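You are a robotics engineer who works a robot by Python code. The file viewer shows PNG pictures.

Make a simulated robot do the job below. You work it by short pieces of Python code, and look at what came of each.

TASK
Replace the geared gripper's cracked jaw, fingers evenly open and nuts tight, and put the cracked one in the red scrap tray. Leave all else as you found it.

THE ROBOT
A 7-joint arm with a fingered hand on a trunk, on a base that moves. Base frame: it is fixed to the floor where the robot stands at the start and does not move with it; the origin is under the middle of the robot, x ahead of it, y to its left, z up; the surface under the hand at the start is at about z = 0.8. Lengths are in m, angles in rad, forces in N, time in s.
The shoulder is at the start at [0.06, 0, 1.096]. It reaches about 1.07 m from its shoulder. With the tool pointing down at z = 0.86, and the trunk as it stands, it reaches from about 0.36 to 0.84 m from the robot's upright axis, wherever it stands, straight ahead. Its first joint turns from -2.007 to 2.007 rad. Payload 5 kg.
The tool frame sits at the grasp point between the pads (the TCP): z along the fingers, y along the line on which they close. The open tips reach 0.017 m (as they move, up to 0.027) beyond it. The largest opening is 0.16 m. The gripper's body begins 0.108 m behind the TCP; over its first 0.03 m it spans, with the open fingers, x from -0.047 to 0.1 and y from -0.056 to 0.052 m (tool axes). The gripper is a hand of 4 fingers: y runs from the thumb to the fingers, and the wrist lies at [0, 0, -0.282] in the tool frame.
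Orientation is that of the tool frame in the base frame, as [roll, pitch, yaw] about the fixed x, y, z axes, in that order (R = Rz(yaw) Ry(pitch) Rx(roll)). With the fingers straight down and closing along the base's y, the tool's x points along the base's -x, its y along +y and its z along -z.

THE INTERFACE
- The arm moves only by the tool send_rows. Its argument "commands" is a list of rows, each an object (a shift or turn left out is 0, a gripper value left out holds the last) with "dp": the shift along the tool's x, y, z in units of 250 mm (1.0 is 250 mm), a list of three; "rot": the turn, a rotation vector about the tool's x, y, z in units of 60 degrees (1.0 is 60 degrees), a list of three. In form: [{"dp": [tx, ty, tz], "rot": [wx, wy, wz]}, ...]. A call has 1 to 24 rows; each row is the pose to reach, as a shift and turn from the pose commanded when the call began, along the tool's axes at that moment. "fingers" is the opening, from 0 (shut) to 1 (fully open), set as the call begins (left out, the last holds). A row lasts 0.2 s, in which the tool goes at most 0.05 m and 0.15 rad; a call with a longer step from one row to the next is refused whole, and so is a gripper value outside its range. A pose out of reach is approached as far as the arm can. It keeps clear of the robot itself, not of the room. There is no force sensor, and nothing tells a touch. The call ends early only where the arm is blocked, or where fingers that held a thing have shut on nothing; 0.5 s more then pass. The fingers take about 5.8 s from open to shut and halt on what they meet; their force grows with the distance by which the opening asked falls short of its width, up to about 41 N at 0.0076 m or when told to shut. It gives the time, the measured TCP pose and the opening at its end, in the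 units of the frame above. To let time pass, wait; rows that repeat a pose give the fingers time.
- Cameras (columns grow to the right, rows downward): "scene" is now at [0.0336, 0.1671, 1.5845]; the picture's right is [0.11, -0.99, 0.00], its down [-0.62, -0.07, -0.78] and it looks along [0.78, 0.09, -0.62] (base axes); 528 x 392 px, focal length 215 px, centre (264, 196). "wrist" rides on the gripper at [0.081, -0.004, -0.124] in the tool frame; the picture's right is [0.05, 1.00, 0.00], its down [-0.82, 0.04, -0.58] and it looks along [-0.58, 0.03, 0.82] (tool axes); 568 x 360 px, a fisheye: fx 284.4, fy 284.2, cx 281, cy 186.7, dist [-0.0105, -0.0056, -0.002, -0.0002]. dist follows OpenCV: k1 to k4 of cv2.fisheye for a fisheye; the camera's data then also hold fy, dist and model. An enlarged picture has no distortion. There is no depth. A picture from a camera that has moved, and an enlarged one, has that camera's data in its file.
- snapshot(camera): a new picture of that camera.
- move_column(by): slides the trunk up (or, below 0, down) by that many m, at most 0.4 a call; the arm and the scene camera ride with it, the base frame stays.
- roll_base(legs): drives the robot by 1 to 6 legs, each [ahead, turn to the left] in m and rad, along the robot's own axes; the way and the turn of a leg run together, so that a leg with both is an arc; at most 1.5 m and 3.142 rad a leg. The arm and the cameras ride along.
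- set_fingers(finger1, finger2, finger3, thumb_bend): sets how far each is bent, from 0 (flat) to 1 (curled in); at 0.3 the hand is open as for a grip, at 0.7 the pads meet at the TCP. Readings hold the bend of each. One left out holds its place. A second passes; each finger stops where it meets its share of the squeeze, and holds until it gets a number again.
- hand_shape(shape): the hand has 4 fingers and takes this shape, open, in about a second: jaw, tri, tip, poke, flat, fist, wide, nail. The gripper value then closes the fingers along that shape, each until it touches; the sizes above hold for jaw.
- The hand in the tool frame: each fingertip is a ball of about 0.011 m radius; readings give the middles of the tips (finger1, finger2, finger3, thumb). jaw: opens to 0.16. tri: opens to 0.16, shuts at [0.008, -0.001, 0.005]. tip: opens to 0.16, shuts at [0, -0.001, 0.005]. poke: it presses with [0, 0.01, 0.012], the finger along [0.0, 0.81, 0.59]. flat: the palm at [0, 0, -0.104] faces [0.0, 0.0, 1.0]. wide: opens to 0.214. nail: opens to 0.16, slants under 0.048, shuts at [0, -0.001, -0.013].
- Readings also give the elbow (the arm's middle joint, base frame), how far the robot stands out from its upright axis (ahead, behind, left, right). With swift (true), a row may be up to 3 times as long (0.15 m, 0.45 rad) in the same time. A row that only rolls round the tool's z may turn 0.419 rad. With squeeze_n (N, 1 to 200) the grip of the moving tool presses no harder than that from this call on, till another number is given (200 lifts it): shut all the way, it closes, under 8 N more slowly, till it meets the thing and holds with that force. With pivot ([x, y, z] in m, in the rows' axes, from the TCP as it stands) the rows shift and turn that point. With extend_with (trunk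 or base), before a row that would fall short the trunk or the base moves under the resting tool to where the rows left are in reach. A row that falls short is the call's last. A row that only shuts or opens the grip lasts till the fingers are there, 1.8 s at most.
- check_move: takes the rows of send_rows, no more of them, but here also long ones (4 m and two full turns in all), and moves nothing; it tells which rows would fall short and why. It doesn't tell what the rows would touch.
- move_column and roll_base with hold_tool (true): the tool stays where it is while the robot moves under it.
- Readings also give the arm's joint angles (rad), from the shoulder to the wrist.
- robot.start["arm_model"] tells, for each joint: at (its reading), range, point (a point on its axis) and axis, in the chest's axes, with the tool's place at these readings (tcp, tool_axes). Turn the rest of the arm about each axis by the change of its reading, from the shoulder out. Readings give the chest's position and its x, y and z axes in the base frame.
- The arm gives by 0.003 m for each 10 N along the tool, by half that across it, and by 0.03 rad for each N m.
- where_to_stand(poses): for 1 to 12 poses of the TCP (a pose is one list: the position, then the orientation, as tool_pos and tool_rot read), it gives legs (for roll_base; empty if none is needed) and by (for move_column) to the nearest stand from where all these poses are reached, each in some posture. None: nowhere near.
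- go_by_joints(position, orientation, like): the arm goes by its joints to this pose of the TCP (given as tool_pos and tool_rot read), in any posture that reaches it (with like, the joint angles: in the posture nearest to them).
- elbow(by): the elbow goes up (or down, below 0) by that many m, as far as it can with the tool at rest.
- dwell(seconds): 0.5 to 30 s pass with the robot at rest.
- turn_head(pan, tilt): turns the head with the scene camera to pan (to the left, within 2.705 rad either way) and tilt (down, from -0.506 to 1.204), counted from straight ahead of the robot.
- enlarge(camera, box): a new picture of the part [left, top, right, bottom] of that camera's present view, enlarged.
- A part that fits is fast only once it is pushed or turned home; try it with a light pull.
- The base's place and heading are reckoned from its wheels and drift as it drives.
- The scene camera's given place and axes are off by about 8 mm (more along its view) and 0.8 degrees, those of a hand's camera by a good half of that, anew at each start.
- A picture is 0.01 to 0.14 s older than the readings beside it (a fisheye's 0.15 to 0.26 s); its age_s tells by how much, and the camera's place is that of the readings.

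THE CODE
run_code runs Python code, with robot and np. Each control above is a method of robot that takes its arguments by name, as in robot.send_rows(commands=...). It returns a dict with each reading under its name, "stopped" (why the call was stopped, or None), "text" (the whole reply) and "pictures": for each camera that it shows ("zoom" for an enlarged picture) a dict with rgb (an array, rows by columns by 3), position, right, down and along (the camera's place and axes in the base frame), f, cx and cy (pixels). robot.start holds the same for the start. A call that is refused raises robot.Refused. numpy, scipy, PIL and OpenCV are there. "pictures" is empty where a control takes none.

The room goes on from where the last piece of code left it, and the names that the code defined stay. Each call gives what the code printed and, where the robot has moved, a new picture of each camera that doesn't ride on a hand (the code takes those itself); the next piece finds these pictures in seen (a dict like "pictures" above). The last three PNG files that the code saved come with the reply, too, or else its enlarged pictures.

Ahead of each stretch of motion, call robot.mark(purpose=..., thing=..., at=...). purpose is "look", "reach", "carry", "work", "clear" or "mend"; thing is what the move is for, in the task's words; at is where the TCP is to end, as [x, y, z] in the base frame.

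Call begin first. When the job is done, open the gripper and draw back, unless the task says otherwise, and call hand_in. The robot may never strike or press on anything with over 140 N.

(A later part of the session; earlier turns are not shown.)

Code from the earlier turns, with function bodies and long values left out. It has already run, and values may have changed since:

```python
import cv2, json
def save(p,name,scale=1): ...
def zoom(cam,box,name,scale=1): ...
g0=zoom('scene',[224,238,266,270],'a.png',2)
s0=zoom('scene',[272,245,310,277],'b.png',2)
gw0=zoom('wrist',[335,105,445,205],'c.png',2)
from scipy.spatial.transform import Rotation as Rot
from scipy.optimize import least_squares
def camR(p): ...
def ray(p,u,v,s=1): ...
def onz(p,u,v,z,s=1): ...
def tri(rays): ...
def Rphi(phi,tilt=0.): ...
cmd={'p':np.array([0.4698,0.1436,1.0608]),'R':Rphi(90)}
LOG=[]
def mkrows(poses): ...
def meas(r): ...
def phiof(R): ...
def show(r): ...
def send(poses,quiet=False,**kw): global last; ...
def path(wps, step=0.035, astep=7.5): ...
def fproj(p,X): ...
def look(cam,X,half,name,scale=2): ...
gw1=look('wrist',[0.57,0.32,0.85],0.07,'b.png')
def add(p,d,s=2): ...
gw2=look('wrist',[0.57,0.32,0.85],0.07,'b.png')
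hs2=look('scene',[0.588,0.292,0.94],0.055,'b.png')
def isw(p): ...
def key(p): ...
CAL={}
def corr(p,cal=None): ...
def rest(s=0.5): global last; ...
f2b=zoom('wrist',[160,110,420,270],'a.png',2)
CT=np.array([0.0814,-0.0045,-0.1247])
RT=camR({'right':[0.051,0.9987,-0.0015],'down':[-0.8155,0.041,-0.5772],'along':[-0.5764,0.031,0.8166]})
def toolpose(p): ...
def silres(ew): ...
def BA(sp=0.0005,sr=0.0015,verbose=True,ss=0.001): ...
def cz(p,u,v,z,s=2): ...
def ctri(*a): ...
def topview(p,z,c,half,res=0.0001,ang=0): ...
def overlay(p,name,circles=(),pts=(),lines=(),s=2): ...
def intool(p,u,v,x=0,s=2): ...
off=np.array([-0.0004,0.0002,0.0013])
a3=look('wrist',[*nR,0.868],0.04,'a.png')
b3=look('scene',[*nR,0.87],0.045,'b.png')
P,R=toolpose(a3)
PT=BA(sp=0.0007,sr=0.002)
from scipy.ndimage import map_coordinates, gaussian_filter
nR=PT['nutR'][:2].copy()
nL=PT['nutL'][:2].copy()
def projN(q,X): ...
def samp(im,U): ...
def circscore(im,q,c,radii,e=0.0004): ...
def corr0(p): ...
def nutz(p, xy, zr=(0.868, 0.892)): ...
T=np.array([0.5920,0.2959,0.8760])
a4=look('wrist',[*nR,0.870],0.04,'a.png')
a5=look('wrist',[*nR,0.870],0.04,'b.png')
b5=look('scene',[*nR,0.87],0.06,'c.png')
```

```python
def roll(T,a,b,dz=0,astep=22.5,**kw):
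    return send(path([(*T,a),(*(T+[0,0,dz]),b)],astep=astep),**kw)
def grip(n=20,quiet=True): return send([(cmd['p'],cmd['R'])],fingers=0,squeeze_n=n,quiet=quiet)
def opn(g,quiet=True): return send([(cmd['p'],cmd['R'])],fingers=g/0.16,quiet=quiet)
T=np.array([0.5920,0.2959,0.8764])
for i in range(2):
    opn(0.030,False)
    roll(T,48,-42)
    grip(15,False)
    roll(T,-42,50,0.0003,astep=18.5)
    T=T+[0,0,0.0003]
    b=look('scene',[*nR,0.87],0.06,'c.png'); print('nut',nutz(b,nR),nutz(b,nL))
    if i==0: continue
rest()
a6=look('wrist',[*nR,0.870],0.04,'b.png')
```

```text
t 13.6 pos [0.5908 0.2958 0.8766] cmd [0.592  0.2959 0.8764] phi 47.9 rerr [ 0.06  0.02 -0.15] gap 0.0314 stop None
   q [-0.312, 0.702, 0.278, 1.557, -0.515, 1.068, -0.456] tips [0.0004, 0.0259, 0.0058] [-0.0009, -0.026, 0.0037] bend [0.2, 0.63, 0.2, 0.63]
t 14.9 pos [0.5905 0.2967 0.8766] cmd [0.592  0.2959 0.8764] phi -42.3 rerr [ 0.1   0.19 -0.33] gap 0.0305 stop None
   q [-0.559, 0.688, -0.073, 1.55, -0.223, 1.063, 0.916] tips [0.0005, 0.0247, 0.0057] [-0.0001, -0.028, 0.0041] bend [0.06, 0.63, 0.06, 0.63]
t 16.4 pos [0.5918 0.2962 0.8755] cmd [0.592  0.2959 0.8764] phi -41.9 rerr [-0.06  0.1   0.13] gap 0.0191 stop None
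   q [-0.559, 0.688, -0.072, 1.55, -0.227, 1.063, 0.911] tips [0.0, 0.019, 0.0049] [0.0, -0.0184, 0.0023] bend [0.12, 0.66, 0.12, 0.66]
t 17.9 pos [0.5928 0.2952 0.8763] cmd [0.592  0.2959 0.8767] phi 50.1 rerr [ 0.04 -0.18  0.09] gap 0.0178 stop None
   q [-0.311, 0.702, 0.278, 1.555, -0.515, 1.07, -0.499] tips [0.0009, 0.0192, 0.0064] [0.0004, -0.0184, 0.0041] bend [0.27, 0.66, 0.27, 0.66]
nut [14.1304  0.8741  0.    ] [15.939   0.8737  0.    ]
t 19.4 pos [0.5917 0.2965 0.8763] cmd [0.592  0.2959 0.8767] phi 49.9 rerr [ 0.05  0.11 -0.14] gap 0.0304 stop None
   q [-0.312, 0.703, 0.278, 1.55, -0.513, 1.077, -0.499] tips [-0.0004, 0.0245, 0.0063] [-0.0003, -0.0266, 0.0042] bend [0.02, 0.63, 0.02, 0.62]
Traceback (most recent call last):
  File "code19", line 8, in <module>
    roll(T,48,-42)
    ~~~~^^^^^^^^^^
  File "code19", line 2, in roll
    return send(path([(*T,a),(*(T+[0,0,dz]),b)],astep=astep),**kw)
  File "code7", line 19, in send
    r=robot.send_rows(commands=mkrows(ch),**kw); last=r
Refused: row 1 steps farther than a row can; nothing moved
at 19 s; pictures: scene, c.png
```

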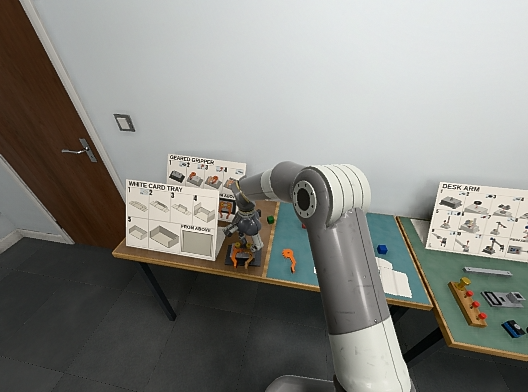

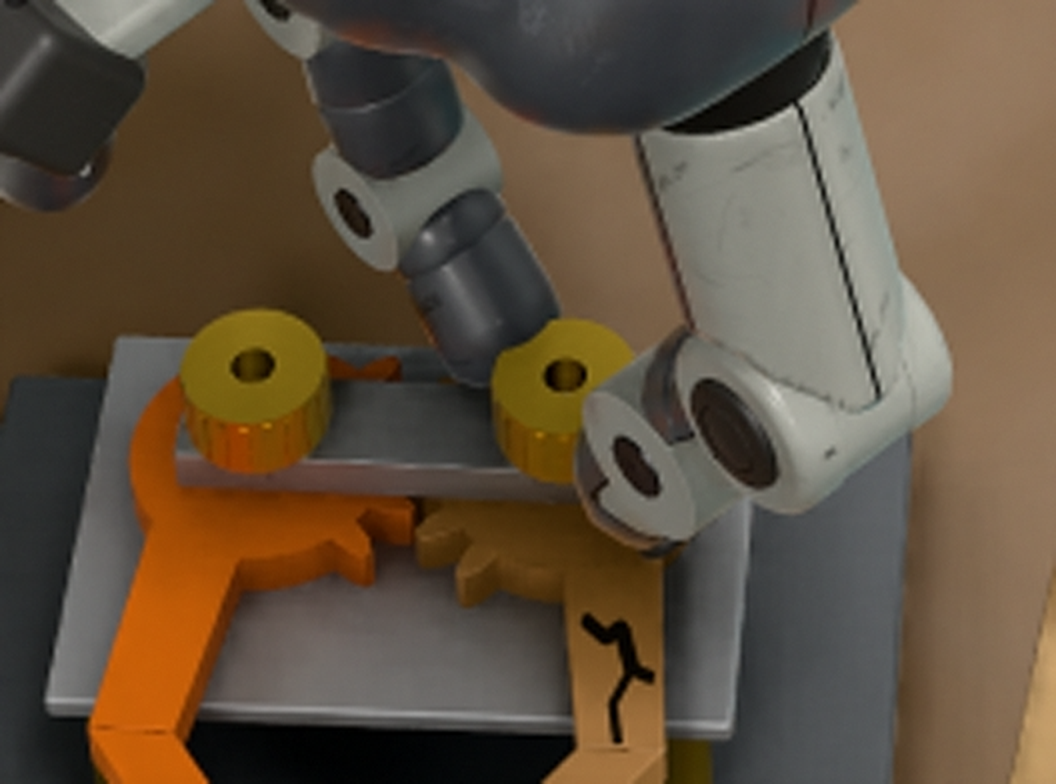

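```python
def rollto(T,b,astep=23,**kw):
    return send(path([(*cmd['p'],phiof(cmd['R'])),(*T,b)],astep=astep),**kw)
def unscrew(xy,cxy,z0,a,b,n,ref=None,force=12,dzc=0.002):
    z=z0
    for i in range(n):
        if last['finger_gap']<0.026: opn(0.029)
        r=rollto([*cxy,z+dzc],a,quiet=True)
        if r['stopped']: break
        grip(force)
        r=rollto([*cxy,z+dzc+0.0014],b,astep=19,quiet=True)
        p=look('scene',[*xy,0.87],0.06,'c.png'); s,zn,dy=nutz(p,xy)
        print(i,'t',r['time'],r['tool_pos'],'gap',r['finger_gap'],'nut',s,zn,dy,'ref',None if ref is None else nutz(p,ref))
        if r['stopped'] or abs(zn-z)>0.00065 or r['finger_gap']<0.016: z=zn; break
        z=zn
    return z
cR=np.array([0.5923,0.2958])
zR=unscrew(nR,cR,0.8742,-42,50,4,nL)
```

```text
0 t 23.7 [0.5937, 0.2951, 0.8765] gap 0.0167 nut 13.8525 0.8742 0.0 ref [15.464   0.8735  0.0002]
1 t 29.5 [0.5936, 0.2951, 0.8769] gap 0.0163 nut 13.9561 0.8746 0.0002 ref [16.0381  0.8737  0.0002]
2 t 35.2 [0.5936, 0.2954, 0.876] gap 0.0171 nut 14.2487 0.8746 0.0002 ref [15.5109  0.8736  0.    ]
3 t 41.0 [0.5933, 0.2967, 0.8758] gap 0.0159 nut 14.1852 0.875 0.0002 ref [15.9658  0.8736  0.0002]
at 41 s; pictures: scene, c.png
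```

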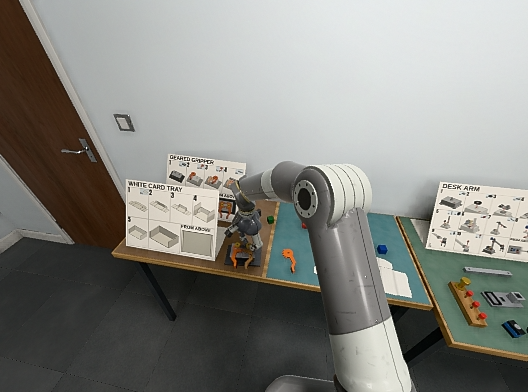

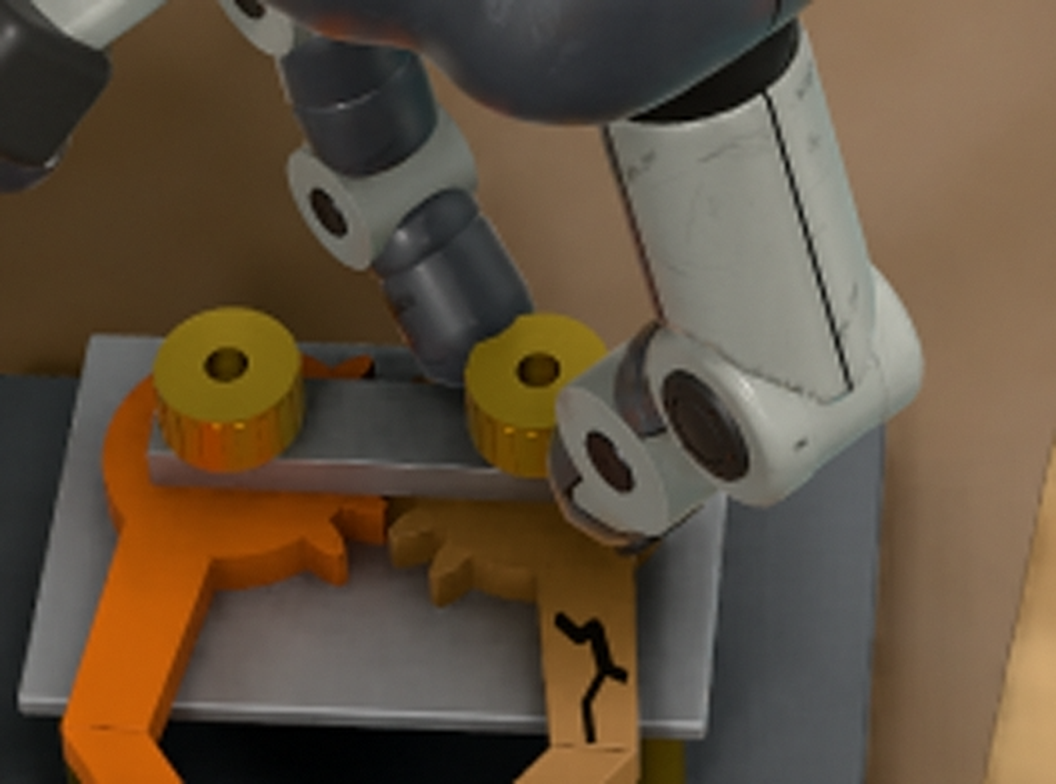

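```python
rest()
a6=look('wrist',[*nR,0.870],0.04,'b.png')
def nuttool(p,zt,g=(0,0),rng=0.005,radii=(0.0033,0.011)):
    # centre of the nut's top in the tool frame
    P,R=toolpose(p); q=corr0(p); im=np.asarray(p['rgb']).astype(float)
    best=max((circscore(im,q,P+R@np.array([x,y,zt]),radii,0.0005),x,y) for x in np.arange(g[0]-rng,g[0]+rng,0.0004) for y in np.arange(g[1]-rng,g[1]+rng,0.0004))
    best=max((circscore(im,q,P+R@np.array([x,y,zt]),radii,0.00025),x,y) for x in np.arange(-5,6)*0.0001+best[1] for y in np.arange(-5,6)*0.0001+best[2])
    return np.round(best,4)
for p in (a3,a4,a5,a6): print(nuttool(p,0.002),toolpose(p)[0])
print(last['fingertips'])
```

```text
t 41.5 pos [0.5932 0.2967 0.8758] cmd [0.5923 0.2958 0.878 ] phi 49.9 rerr [-0.22 -0.12 -0.08] gap 0.0159 stop None
   q [-0.307, 0.703, 0.286, 1.55, -0.529, 1.079, -0.489] tips [-0.0009, 0.0193, 0.0065] [-0.0006, -0.0201, 0.004] bend [0.27, 0.66, 0.27, 0.66]
[24.3125 -0.0009  0.0001] [0.593  0.2962 0.8767]
[22.6305  0.0007 -0.0002] [0.5914 0.2949 0.8749]
[17.8332 -0.0002  0.0001] [0.5942 0.2951 0.8761]
[17.8114 -0.0002  0.0002] [0.5933 0.2951 0.8765]
[[0.0292, 0.095, 0.0039], [-0.0009, 0.0193, 0.0065], [-0.0304, 0.0951, 0.0044], [-0.0006, -0.0201, 0.004]]
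at 41 s; pictures: scene, b.png
```

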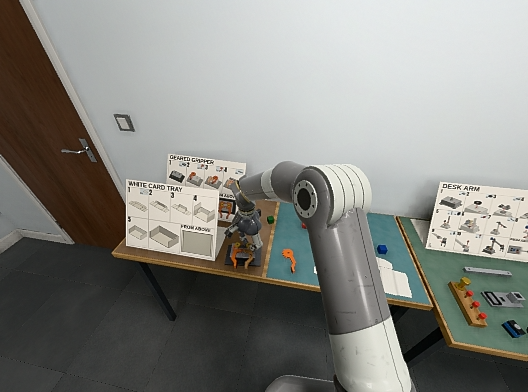

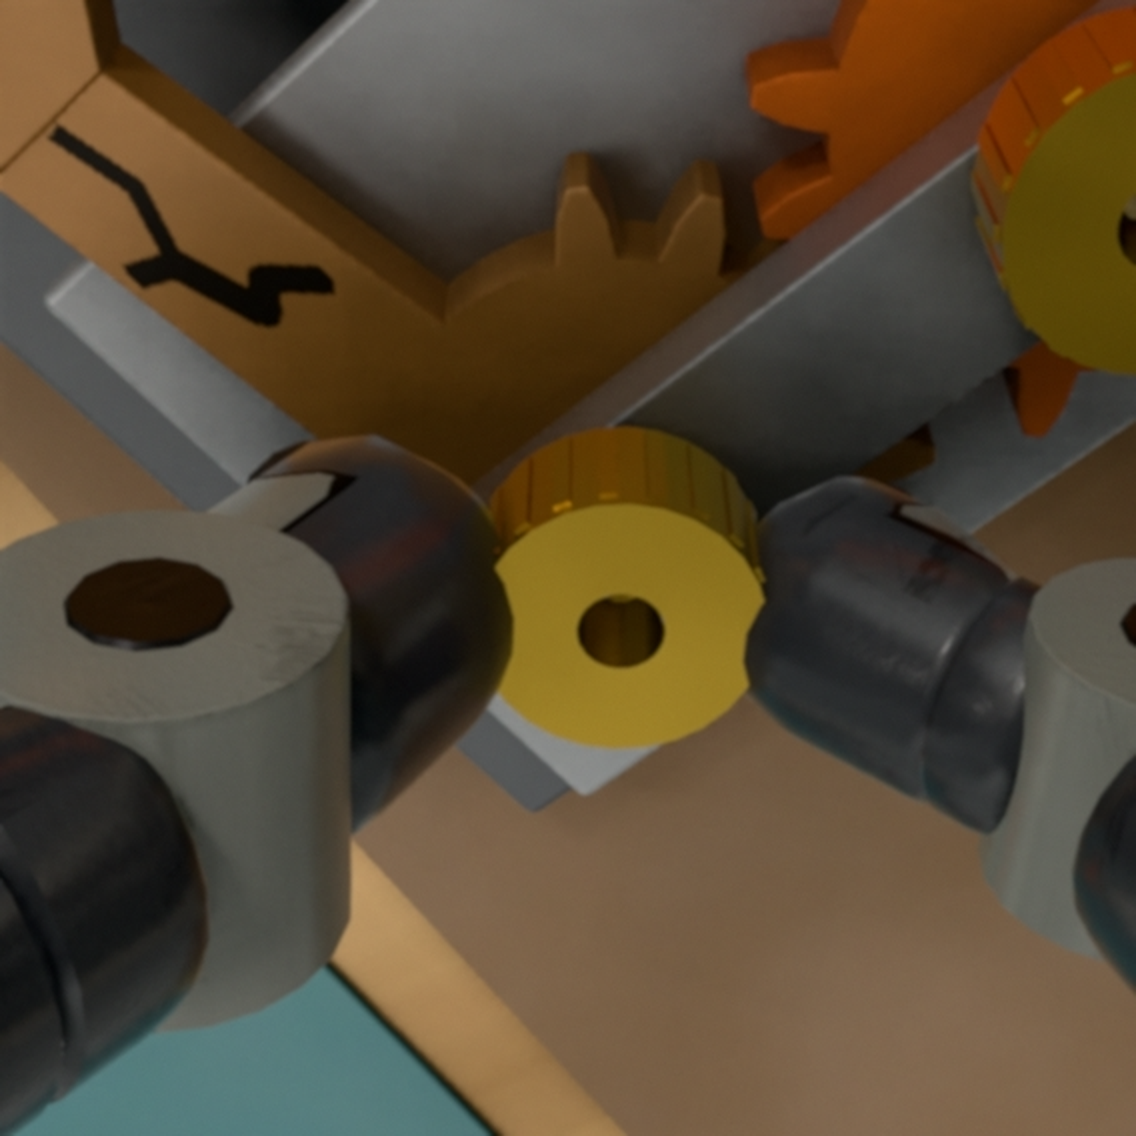

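```python
def unscrew(xy,cxy,z0,a,b,n,ref=None,force=12,dzc=0.002,pull=0.002):
    z=z0
    for i in range(n):
        if last['finger_gap']<0.026: opn(0.029)
        r=rollto([*cxy,z+dzc],a,astep=23.9,quiet=True)
        if r['stopped']: break
        grip(force)
        r=rollto([*cxy,z+dzc+pull],b,astep=20,quiet=True)
        p=look('scene',[*xy,0.87],0.06,'c.png'); s,zn,dy=nutz(p,xy)
        print(i,'t',r['time'],r['tool_pos'],'gap',r['finger_gap'],'nut',s,zn,dy,'ref',None if ref is None else nutz(p,ref))
        if r['stopped'] or abs(zn-z)>0.00065 or r['finger_gap']<0.013: z=zn; break
        z=zn
    return z
zR=unscrew(nR,cR,0.8751,-45,50,3,nL)
```

```text
0 t 47.8 [0.5938, 0.2947, 0.8774] gap 0.016 nut 13.6811 0.8754 0.0002 ref [15.9628  0.8739  0.    ]
1 t 53.7 [0.5937, 0.2954, 0.8794] gap 0.017 nut 13.687 0.8757 0.0 ref [15.9697  0.8739  0.    ]
2 t 59.4 [0.5945, 0.2955, 0.8797] gap 0.0157 nut 14.2876 0.8757 0.0 ref [16.2373  0.8737  0.    ]
at 59 s; pictures: scene, c.png
```

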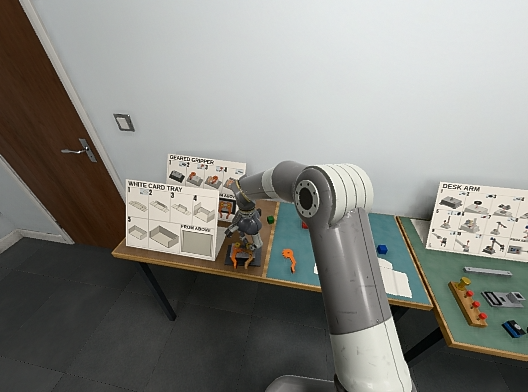

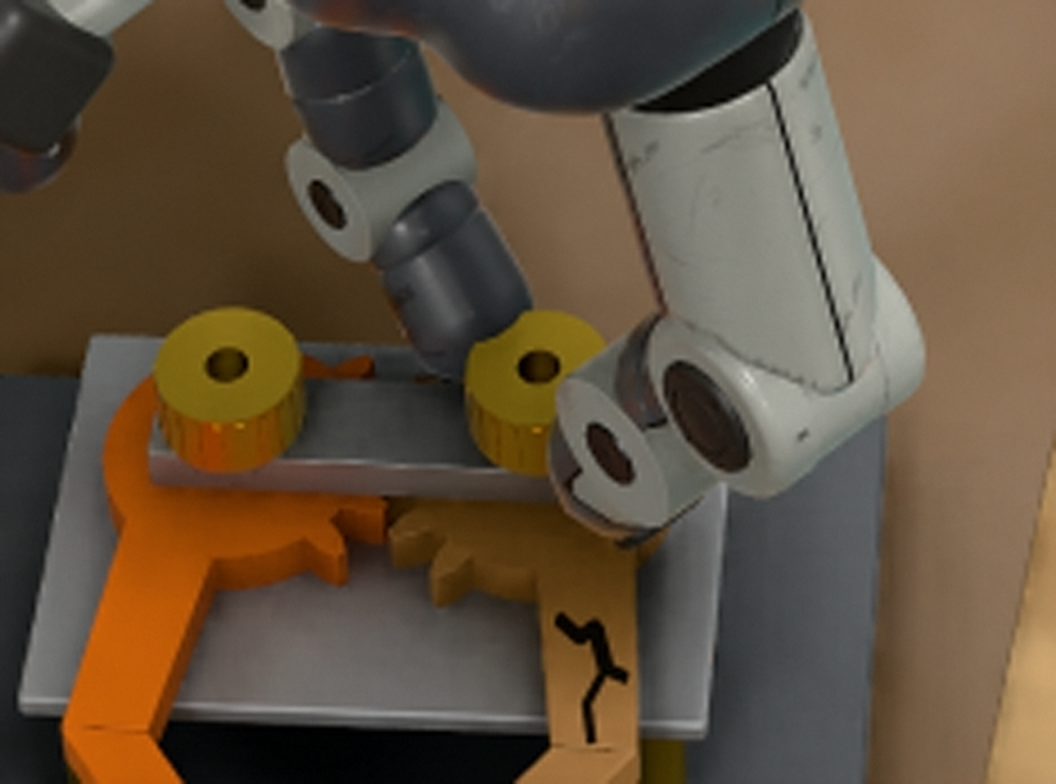

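```python
zR=unscrew(nR,cR,0.8758,-51,55,4,nL,dzc=0.0026,pull=0.0016)
```

```text
0 t 65.3 [0.5945, 0.2947, 0.8805] gap 0.018 nut 14.8142 0.8761 0.0 ref [15.579   0.8737  0.    ]
1 t 71.3 [0.5956, 0.2956, 0.8798] gap 0.0177 nut 14.6674 0.8765 -0.0002 ref [16.2507  0.874  -0.0002]
2 t 77.9 [0.5951, 0.2937, 0.8801] gap 0.0191 nut 15.5437 0.8755 0.0008 ref [16.2708  0.8726  0.0008]
at 78 s; pictures: scene, c.png
```

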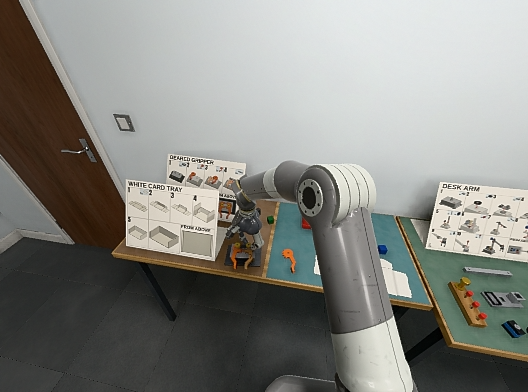

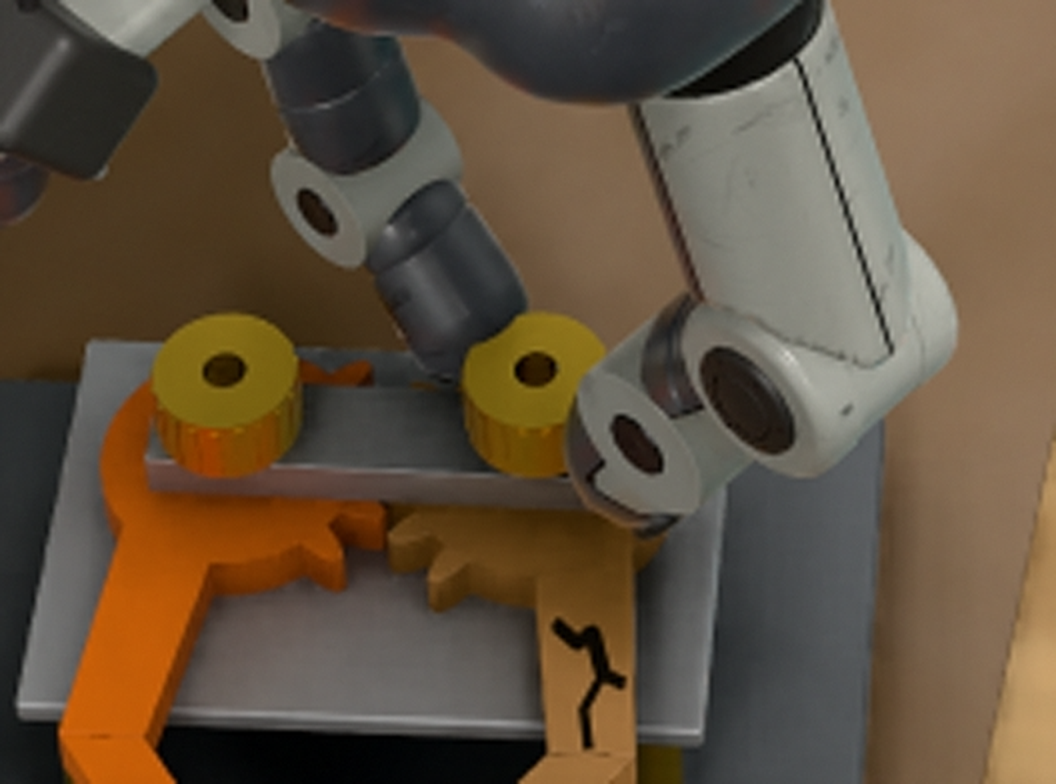

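```python
rest()
print(last['text'])
g1=zoom('scene',[224,238,266,270],'a.png',2)
s1=zoom('scene',[272,245,310,277],'b.png',2)
print(g1['position'],g1['along'],g1['right'])
def shift(pa,pb,box,m=12):
    A=cv2.cvtColor(np.asarray(pa['rgb']).astype(np.uint8),cv2.COLOR_RGB2GRAY); B=cv2.cvtColor(np.asarray(pb['rgb']).astype(np.uint8),cv2.COLOR_RGB2GRAY)
    A=cv2.resize(A,None,fx=4,fy=4,interpolation=cv2.INTER_CUBIC);B=cv2.resize(B,None,fx=4,fy=4,interpolation=cv2.INTER_CUBIC)
    l,t,r_,b=[2*x for x in box]; m=2*m
    M=cv2.matchTemplate(B[t-m:b+m,l-m:r_+m],A[t:b,l:r_],cv2.TM_CCOEFF_NORMED); _,mx,_,loc=cv2.minMaxLoc(M); return (np.array(loc)-m)/2,round(mx,2)
print('spare',shift(s0,s1,(300,90,660,700)),'baseFL',shift(g0,g1,(14,590,120,700)),'baseFR',shift(g0,g1,(840,620,940,720)),'baseBL',shift(g0,g1,(90,140,170,220)),'tipL',shift(g0,g1,(240,660,350,760)))
a7=look('wrist',[0.58,0.305,0.86],0.06,'b.png')
for l in LOG[-14:]: print(l[0],round(phiof(l[1])),l[2]['tool_pos'],l[2]['finger_gap'],l[2]['robot x, y, heading'],l[2]['chest position'],l[2]['joint angles'])
```

```text
t 78.4 pos [0.5951 0.2937 0.8801] cmd [0.5923 0.2958 0.8807] phi 55.1 rerr [ 0.19 -0.48  0.13] gap 0.0191 stop None
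   q [-0.274, 0.702, 0.326, 1.557, -0.557, 1.073, -0.562] tips [-0.0002, 0.0178, 0.0057] [-0.0009, -0.0217, 0.0025] bend [0.27, 0.66, 0.27, 0.65]
time: 78.4
tool_pos: [0.5951, 0.2937, 0.8801]
tool_rot: [3.134, 0.005, 2.533]
finger_gap: 0.0191
shape: tip
bend: [0.27, 0.66, 0.27, 0.65]
fingertips: [[0.0302, 0.0936, 0.0045], [-0.0002, 0.0178, 0.0057], [-0.0293, 0.0943, 0.0035], [-0.0009, -0.0217, 0.0025]]
joint angles: [-0.274, 0.702, 0.326, 1.557, -0.557, 1.073, -0.562]
elbow: [0.3224, 0.0883, 1.3662]
trunk travel left (down, up): [-0.705, 0.285]
robot x, y, heading: [-0.001, 0.0, 0.002]
stands out: [0.689, 0.302, 0.406, 0.345]
chest position: [0.0007, -0.0002, 1.0967]
chest axes: [[1.0, -0.0001, -0.0005], [0.0001, 1.0, -0.0002], [0.0005, 0.0002, 1.0]]
head pan, tilt: [0.112, 0.672]
[0.0344 0.1673 1.5846] [ 0.7774  0.0866 -0.623 ] [ 0.1109 -0.9938  0.0001]
spare (array([0., 1.]), 0.98) baseFL (array([-2. ,  3.5]), 0.99) baseFR (array([-2.,  5.]), 0.98) baseBL (array([0.5, 0.5]), 0.88) tipL (array([-2.5,  5. ]), 0.99)
[0.5923 0.2958 0.8797] 50 [0.5945, 0.2955, 0.8797] 0.0157 [-0.001, 0.0, 0.002] [-0.0003, 0.0001, 1.0954] [-0.298, 0.698, 0.297, 1.555, -0.534, 1.077, -0.492]
[0.5923 0.2958 0.8797] 50 [0.5908, 0.297, 0.8802] 0.0277 [-0.001, 0.0, 0.002] [-0.0007, 0.0001, 1.0954] [-0.3, 0.698, 0.297, 1.555, -0.532, 1.08, -0.49]
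[0.5923 0.2958 0.8784] -51 [0.5916, 0.2964, 0.8788] 0.0281 [-0.001, 0.0, 0.002] [-0.0007, 0.0001, 1.0954] [-0.574, 0.684, -0.096, 1.55, -0.208, 1.07, 1.051]
[0.5923 0.2958 0.8784] -51 [0.5927, 0.294, 0.8788] 0.0194 [-0.001, 0.0, 0.002] [-0.0006, -0.0, 1.0954] [-0.572, 0.684, -0.094, 1.55, -0.209, 1.068, 1.047]
[0.5923 0.2958 0.88  ] 55 [0.5945, 0.2947, 0.8805] 0.018 [-0.0009, 0.0, 0.002] [0.0005, -0.0001, 1.0954] [-0.298, 0.7, 0.298, 1.552, -0.543, 1.08, -0.571]
[0.5923 0.2958 0.88  ] 55 [0.5922, 0.2956, 0.879] 0.0284 [-0.001, 0.0, 0.002] [-0.0005, 0.0001, 1.0947] [-0.298, 0.7, 0.3, 1.55, -0.539, 1.087, -0.572]
[0.5923 0.2958 0.8787] -51 [0.5926, 0.2945, 0.8803] 0.0285 [-0.001, 0.0, 0.002] [-0.0002, -0.0001, 1.0945] [-0.565, 0.681, -0.086, 1.552, -0.216, 1.066, 1.068]
[0.5923 0.2958 0.8787] -51 [0.5922, 0.2944, 0.8799] 0.0184 [-0.001, 0.0, 0.002] [-0.0005, -0.0, 1.0945] [-0.564, 0.681, -0.084, 1.553, -0.22, 1.066, 1.061]
[0.5923 0.2958 0.8803] 55 [0.5956, 0.2956, 0.8798] 0.0177 [-0.0009, 0.0, 0.002] [0.0009, 0.0, 1.0962] [-0.288, 0.7, 0.312, 1.553, -0.548, 1.082, -0.565]
[0.5923 0.2958 0.8803] 55 [0.5924, 0.2945, 0.8797] 0.0299 [-0.001, 0.0, 0.002] [0.0002, -0.0001, 1.095] [-0.286, 0.7, 0.312, 1.552, -0.546, 1.087, -0.567]
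[0.5923 0.2958 0.8791] -51 [0.5931, 0.2952, 0.8802] 0.0303 [-0.001, 0.0, 0.002] [-0.0, -0.0001, 1.095] [-0.578, 0.682, -0.099, 1.548, -0.209, 1.072, 1.058]
[0.5923 0.2958 0.8791] -51 [0.5922, 0.2954, 0.8786] 0.0191 [-0.001, 0.0, 0.002] [0.0002, -0.0001, 1.095] [-0.576, 0.684, -0.098, 1.55, -0.211, 1.07, 1.051]
[0.5923 0.2958 0.8807] 55 [0.5951, 0.2937, 0.8801] 0.0191 [-0.001, 0.0, 0.002] [0.0006, 0.0, 1.0967] [-0.274, 0.702, 0.328, 1.555, -0.557, 1.075, -0.565]
[0.5923 0.2958 0.8807] 55 [0.5951, 0.2937, 0.8801] 0.0191 [-0.001, 0.0, 0.002] [0.0007, -0.0002, 1.0967] [-0.274, 0.702, 0.326, 1.557, -0.557, 1.073, -0.562]
at 78 s; pictures: scene, a.png, b.png
```

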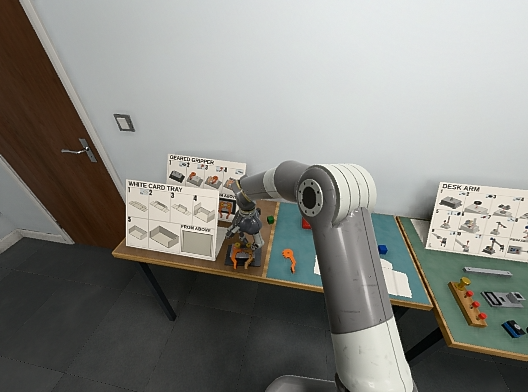

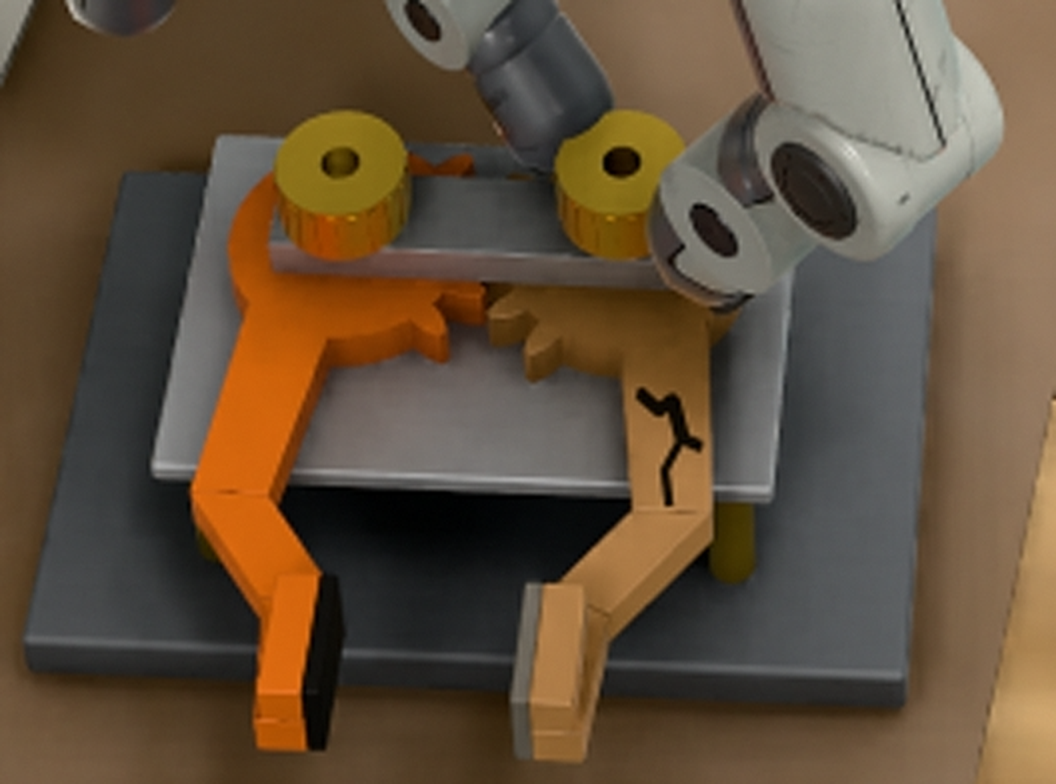

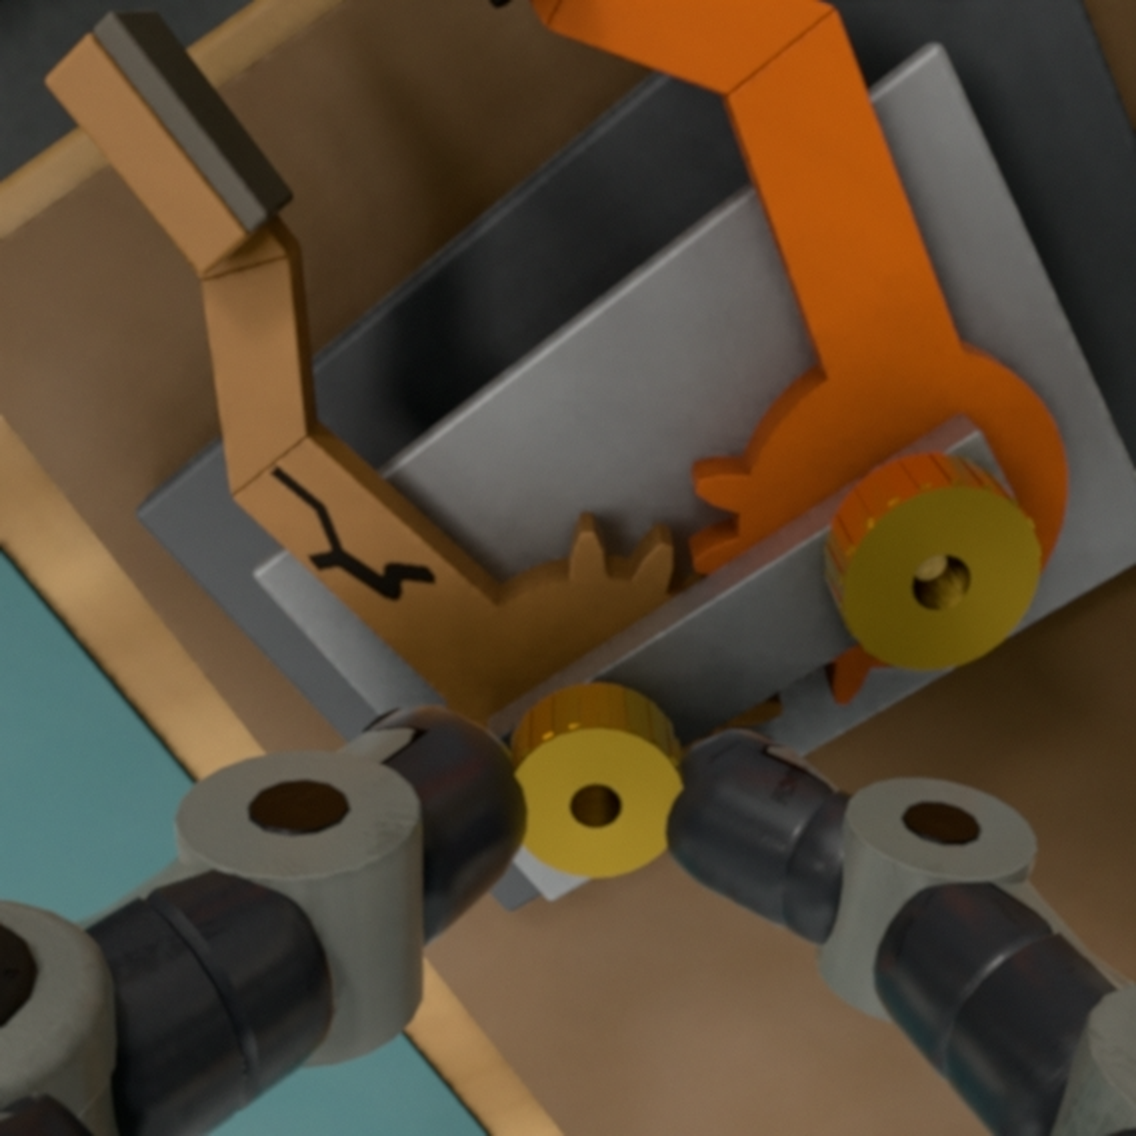

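```python
add(a4,{'nutR':(612,612),'nutL':(139,150),'plateFR':(474,862),'plateBR':(1048,464),'baseFR':(536,854),'crack':(389,813)})
add(a5,{'plateFR':(52,336),'plateBR':(609,808),'baseBR':(562,824),'crack':(177,292),'elbowRin':(100,106),'neckR':(446,339)})
add(a6,{'plateFR':(45,302),'plateBR':(584,797),'baseBR':(536,812),'crack':(173,263),'elbowRin':(102,73),'neckR':(443,321)})
add(gw1,{'neckR':(399,816)}); add(gw0,{'neckR':(461,677)})
PT=BA(sp=0.0007,sr=0.002)
for p,z in ((a3,0),(a4,0),(a5,0.0002),(a6,0.0014)):
    q=corr(p); ew=CAL['w']; R=camR(q)@Rot.from_rotvec(ew[3:]).as_matrix().T@RT.T; P=q['position']-R@(CT+RT@ew[:3])
    print(P,toolpose(p)[0],R.T@(PT['nutR']+[0,0,z]-P))
```

```text
wrist [-3.2  0.2 -4.2  3.  -5.7 -4.6] +- [0.6 0.6 0.7 2.7 2.9 3.6] 
scene [-5.8 -3.9 -4.5 -2.1  1.1 -5.5] rms 0.6692464168963858 
sil [-0.6 -0.5 -0.3 -0.6 -0.8 -0.1 -0.   0.3 -0.2 -0.2  0.   0.2  0.2 -0.2 -0.   0.2  0.2 -0.2  0.4  0.2  0.4  0.1 -0.5]
[0.0336 0.1671 1.5845] [-0.07  0.05  0.08 -0.15  0.09 -0.15]
[0.0337 0.1672 1.5844] [ 0.05 -0.01 -0.03  0.05 -0.06  0.2 ]
[0.3878 0.1396 1.1852] [ 0.25  0.18 -0.15  0.21 -0.74  2.36]
[0.4901 0.3247 1.1035] [ 0.   -0.35 -0.34 -2.52 -0.83 -2.61]
[0.5279 0.3449 1.0008] [ 0.03  0.08 -0.08 -0.33  0.5   0.4 ]
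[0.5301 0.3461 1.0005] [-0.78  0.18 -0.58  0.75  1.06 -1.23]
[0.6408 0.3602 0.9994] [ 0.51 -0.11  0.83  0.14 -1.23  0.23]
[0.6423 0.3612 1.0014] [ 0.01  0.19 -0.57  0.25  0.54 -0.21]
[0.6425 0.3531 1.0579] [-0.06 -0.61  0.58 -0.99  0.21 -0.96]
[0.6433 0.3529 1.0586] [-5.12  2.05  2.2  -0.41 -1.1  46.75]
nutR [0.5927 0.2959 0.8739] [0.4 0.4 0.8] 1.0
plateFR [0.5533 0.2652 0.8452] [0.4 0.5 0.9] 1.6
plateFL [0.5457 0.3684 0.8454] [0.6 0.6 1. ] 2.4
baseFR [0.542  0.2412 0.8119] [0.5 0.5 1. ] 2.6
crack [0.5553 0.2802 0.854 ] [0.4 0.5 0.9] 1.1
elbowRin [0.5414 0.286  0.8535] [0.4 0.5 0.9] 1.0
elbowLout [0.5359 0.3588 0.8534] [0.6 0.6 0.9] 0.6
elbowLin [0.537  0.3459 0.8532] [0.5 0.6 0.9] 1.2
tipLtop [0.4955 0.3378 0.861 ] [0.6 0.6 0.9] 1.9
tipRtop [0.4991 0.2883 0.8612] [0.5 0.6 1. ] 1.9
nutL [0.5893 0.3438 0.8741] [0.5 0.5 0.9] 0.6
plateBL [0.6151 0.3735 0.845 ] [0.6 0.6 1.1] 0.6
baseBL [0.6293 0.3974 0.8132] [1.8 1.1 3.2] 0.2
baseFL [0.5315 0.3902 0.813 ] [0.7 0.7 1.1] 1.0
elbowRout [0.5423 0.2734 0.8533] [0.4 0.5 0.9] 0.6
plateBR [0.6222 0.2704 0.8454] [0.4 0.5 0.9] 2.1
baseBR [0.641  0.2488 0.8122] [0.5 0.5 1.1] 1.0
hole [0.6197 0.1293 0.8103] [0.9 0.7 1.4] 0.8
neckR [0.5719 0.2938 0.8538] [0.5 0.5 1. ] 1.7
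[0.593  0.2964 0.8762] [0.593  0.2962 0.8767] [-0.0005  0.0001  0.0023]
[0.5921 0.2948 0.8757] [0.5914 0.2949 0.8749] [ 0.0013 -0.0003  0.0018]
[0.5933 0.2953 0.8754] [0.5942 0.2951 0.8761] [0.0008 0.0001 0.0013]
[0.5933 0.2952 0.8764] [0.5933 0.2951 0.8765] [0.0009 0.0002 0.0011]
at 78 s; pictures: none, as the robot has not moved
```

```python
def edgefit(p,model,x0,q=None,rng=(6,3,2),prior=None,verbose=False):
    # model(x) -> (points, tangents) in the base frame; fits x to the picture's edges
    q=q or corr0(p); im=gaussian_filter(np.asarray(p['rgb']).astype(float),(0.8,0.8,0)); x=np.array(x0,float); x00=x.copy()
    for rg in rng:
        X,Tn=model(x); U=projN(q,X); t=projN(q,X+1e-4*Tn)-U; t/=np.linalg.norm(t,axis=1)[:,None]; n=np.stack([-t[:,1],t[:,0]],1)
        s=np.arange(-rg,rg+0.01,0.25); S=U[:,None]+s[None,:,None]*n[:,None]
        g=np.linalg.norm(samp(im,S+0.7*n[:,None])-samp(im,S-0.7*n[:,None]),axis=-1)
        k=(g*np.exp(-0.5*(s/(1.5*rg))**2)).argmax(1); gm=g[np.arange(len(k)),k]; H,W_=im.shape[:2]
        ok=(gm>7)&(k>0)&(k<len(s)-1)&(U[:,0]>3)&(U[:,1]>3)&(U[:,0]<W_-3)&(U[:,1]<H-3); E=U+s[k][:,None]*n
        def res(y):
            r=(((projN(q,model(y)[0])-E)*n).sum(1))[ok]
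            return r if prior is None else np.r_[r,0.5*(y-x00)/np.array(prior)]
        o=least_squares(res,x,loss='cauchy',f_scale=max(0.4,rg/6),x_scale=0.001); x=o.x
    rr=np.abs(o.fun[:ok.sum()])
    return x,(int((rr<0.7).sum()),len(ok))
def seg(a,b,d=0.002,trim=0.001):
    a=np.array(a,float);b=np.array(b,float);L=np.linalg.norm(b-a);t=(b-a)/L; s=np.linspace(trim,L-trim,max(2,int(L/d))); return a+s[:,None]*t,np.tile(t,(len(s),1))
def circ(c,rad,n=36,a0=0,a1=360):
    t=np.radians(np.linspace(a0,a1,n,endpoint=False)); return np.array(c)+rad*np.stack([np.cos(t),np.sin(t),0*t],1),np.stack([-np.sin(t),np.cos(t),0*t],1)
def cat(L): return np.vstack([l[0] for l in L]),np.vstack([l[1] for l in L])
def Rz(a): return Rot.from_rotvec([0,0,a]).as_matrix()
def planar(M): return lambda x:(M[0]@Rz(x[2]).T+[x[0],x[1],x[3] if len(x)>3 else 0],M[1]@Rz(x[2]).T)
d=PT['plateBL']+PT['plateFL']-PT['plateBR']-PT['plateFR']; S0=np.array([*(PT['nutR']+PT['nutL'])[:2]/2,np.arctan2(d[1],d[0])-np.pi/2]); print(S0,np.degrees(S0[2]))
def toS(X,S=None):
    S=S0 if S is None else S; return Rz(S[2]).T@(np.array(X)-[S[0],S[1],0])
def frS(X,S): return Rz(S[2])@np.array(X)+[S[0],S[1],0]
for k in PT: print(k,toS(PT[k]))
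pl=[(-0.0355,-0.052,0.8452),(0.0335,-0.052,0.8452)]
c4=[toS(PT[k]) for k in ('plateFR','plateBR','plateBL','plateFL')]
PLATE=cat([seg(c4[i],c4[(i+1)%4]) for i in range(4)])
b4=[toS(PT[k]) for k in ('baseFR','baseBR','baseBL','baseFL')]
STAND=cat([seg(c4[i],c4[i+1]) for i in range(3)]+[seg(b4[i],b4[i+1]) for i in range(3)])
for p in (g0,b5,g1): print(edgefit(p,planar(STAND),S0))
```

```text
[0.591  0.3199 0.0709] 4.062249279304813
nutR [ 0.     -0.024   0.8739]
plateFR [-0.0415 -0.0519  0.8452]
plateFL [-0.0418  0.0516  0.8454]
baseFR [-0.0544 -0.075   0.8119]
crack [-0.0384 -0.0371  0.854 ]
elbowRin [-0.0519 -0.0303  0.8535]
elbowLout [-0.0522  0.0427  0.8534]
elbowLin [-0.052   0.0298  0.8532]
tipLtop [-0.094   0.0246  0.861 ]
tipRtop [-0.0939 -0.025   0.8612]
nutL [-0.      0.024   0.8741]
plateBL [0.0278 0.0517 0.845 ]
baseBL [0.0437 0.0746 0.8132]
baseFL [-0.0544  0.0743  0.813 ]
elbowRout [-0.0519 -0.0429  0.8533]
plateBR [ 0.0276 -0.0516  0.8454]
baseBR [ 0.0448 -0.0745  0.8122]
hole [ 0.0151 -0.1922  0.8103]
neckR [-0.0209 -0.0247  0.8538]
(array([0.591 , 0.3199, 0.0703]), (123, 291))
(array([0.5914, 0.3198, 0.082 ]), (70, 291))
(array([0.5907, 0.3203, 0.0718]), (137, 291))
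at 78 s; pictures: none, as the robot has not moved
```

```python
def stroke(g,e,a,b,force=12,astep=13):
    if last['finger_gap']<0.026: opn(0.029)
    r=rollto(g,a,astep=23.9,quiet=True)
    assert not r['stopped']
    r0=grip(force)
    r=rollto(e,b,astep=astep,quiet=True)
    print('t',r['time'],'grip',r0['tool_pos'],'end',r['tool_pos'],'cmd',cmd['p'],'gap',r['finger_gap'])
    assert not r['stopped']
    return r
z=0.8767
for i in range(3):
    r=stroke([0.5926,0.2968,z+0.0026],[0.5930,0.2958,z+0.0042],-52,56)
    p=look('scene',[*nR,0.87],0.06,'c.png'); A,B=nutz(p,nR),nutz(p,nL); zn=A[1]-B[1]+0.8738; print('   ',A,B,zn)
    d=zn-z; z=zn
    if abs(d)>0.00065 or abs(B[1]-0.8728)>0.001: break
```

```text
t 85.0 grip [0.5927, 0.2945, 0.8792] end [0.595, 0.294, 0.8797] cmd [0.593  0.2958 0.8809] gap 0.0157
    [15.6875  0.8766  0.0002] [15.4432  0.8737  0.0002] 0.8767
t 91.9 grip [0.5935, 0.2954, 0.8801] end [0.5961, 0.2938, 0.8816] cmd [0.593  0.2958 0.8809] gap 0.0175
    [15.5315  0.877   0.0002] [16.0649  0.8737  0.0002] 0.8771
t 98.4 grip [0.5935, 0.295, 0.8789] end [0.5952, 0.2951, 0.8794] cmd [0.593  0.2958 0.8813] gap 0.0176
    [15.6623  0.8779 -0.0002] [15.9986  0.8745 -0.0002] 0.8772
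at 98 s; pictures: scene, c.png
```

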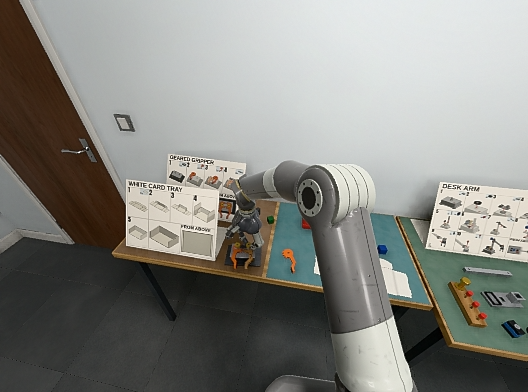

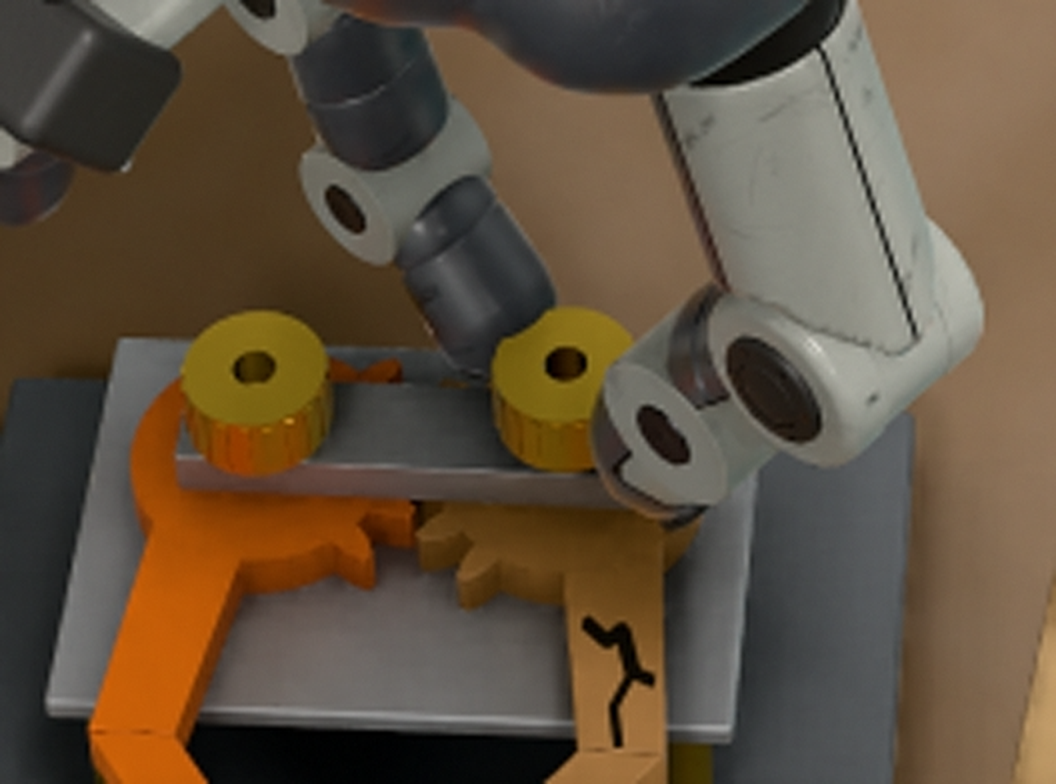

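```python
r=send([(cmd['p']+[0.0005,-0.0002,0.0015],cmd['R']),(cmd['p']+[0.001,-0.0004,0.003],cmd['R'])],squeeze_n=8)
p=look('scene',[*nR,0.87],0.06,'c.png'); A,B=nutz(p,nR),nutz(p,nL); print(A,B,A[1]-B[1])
a8=look('wrist',[0.58,0.305,0.86],0.06,'b.png')
```

```text
t 99.3 pos [0.5942 0.2949 0.8817] cmd [0.594  0.2954 0.8843] phi 56.0 rerr [-0.03  0.02 -0.01] gap 0.0164 stop None
   q [-0.269, 0.705, 0.339, 1.546, -0.569, 1.096, -0.579] tips [-0.0002, 0.0188, 0.0054] [-0.0004, -0.0206, 0.0044] bend [0.27, 0.66, 0.26, 0.65]
[15.0823  0.8773  0.0002] [16.0397  0.8737  0.0002] 0.0035999999999999366
at 99 s; pictures: scene, c.png, b.png
```

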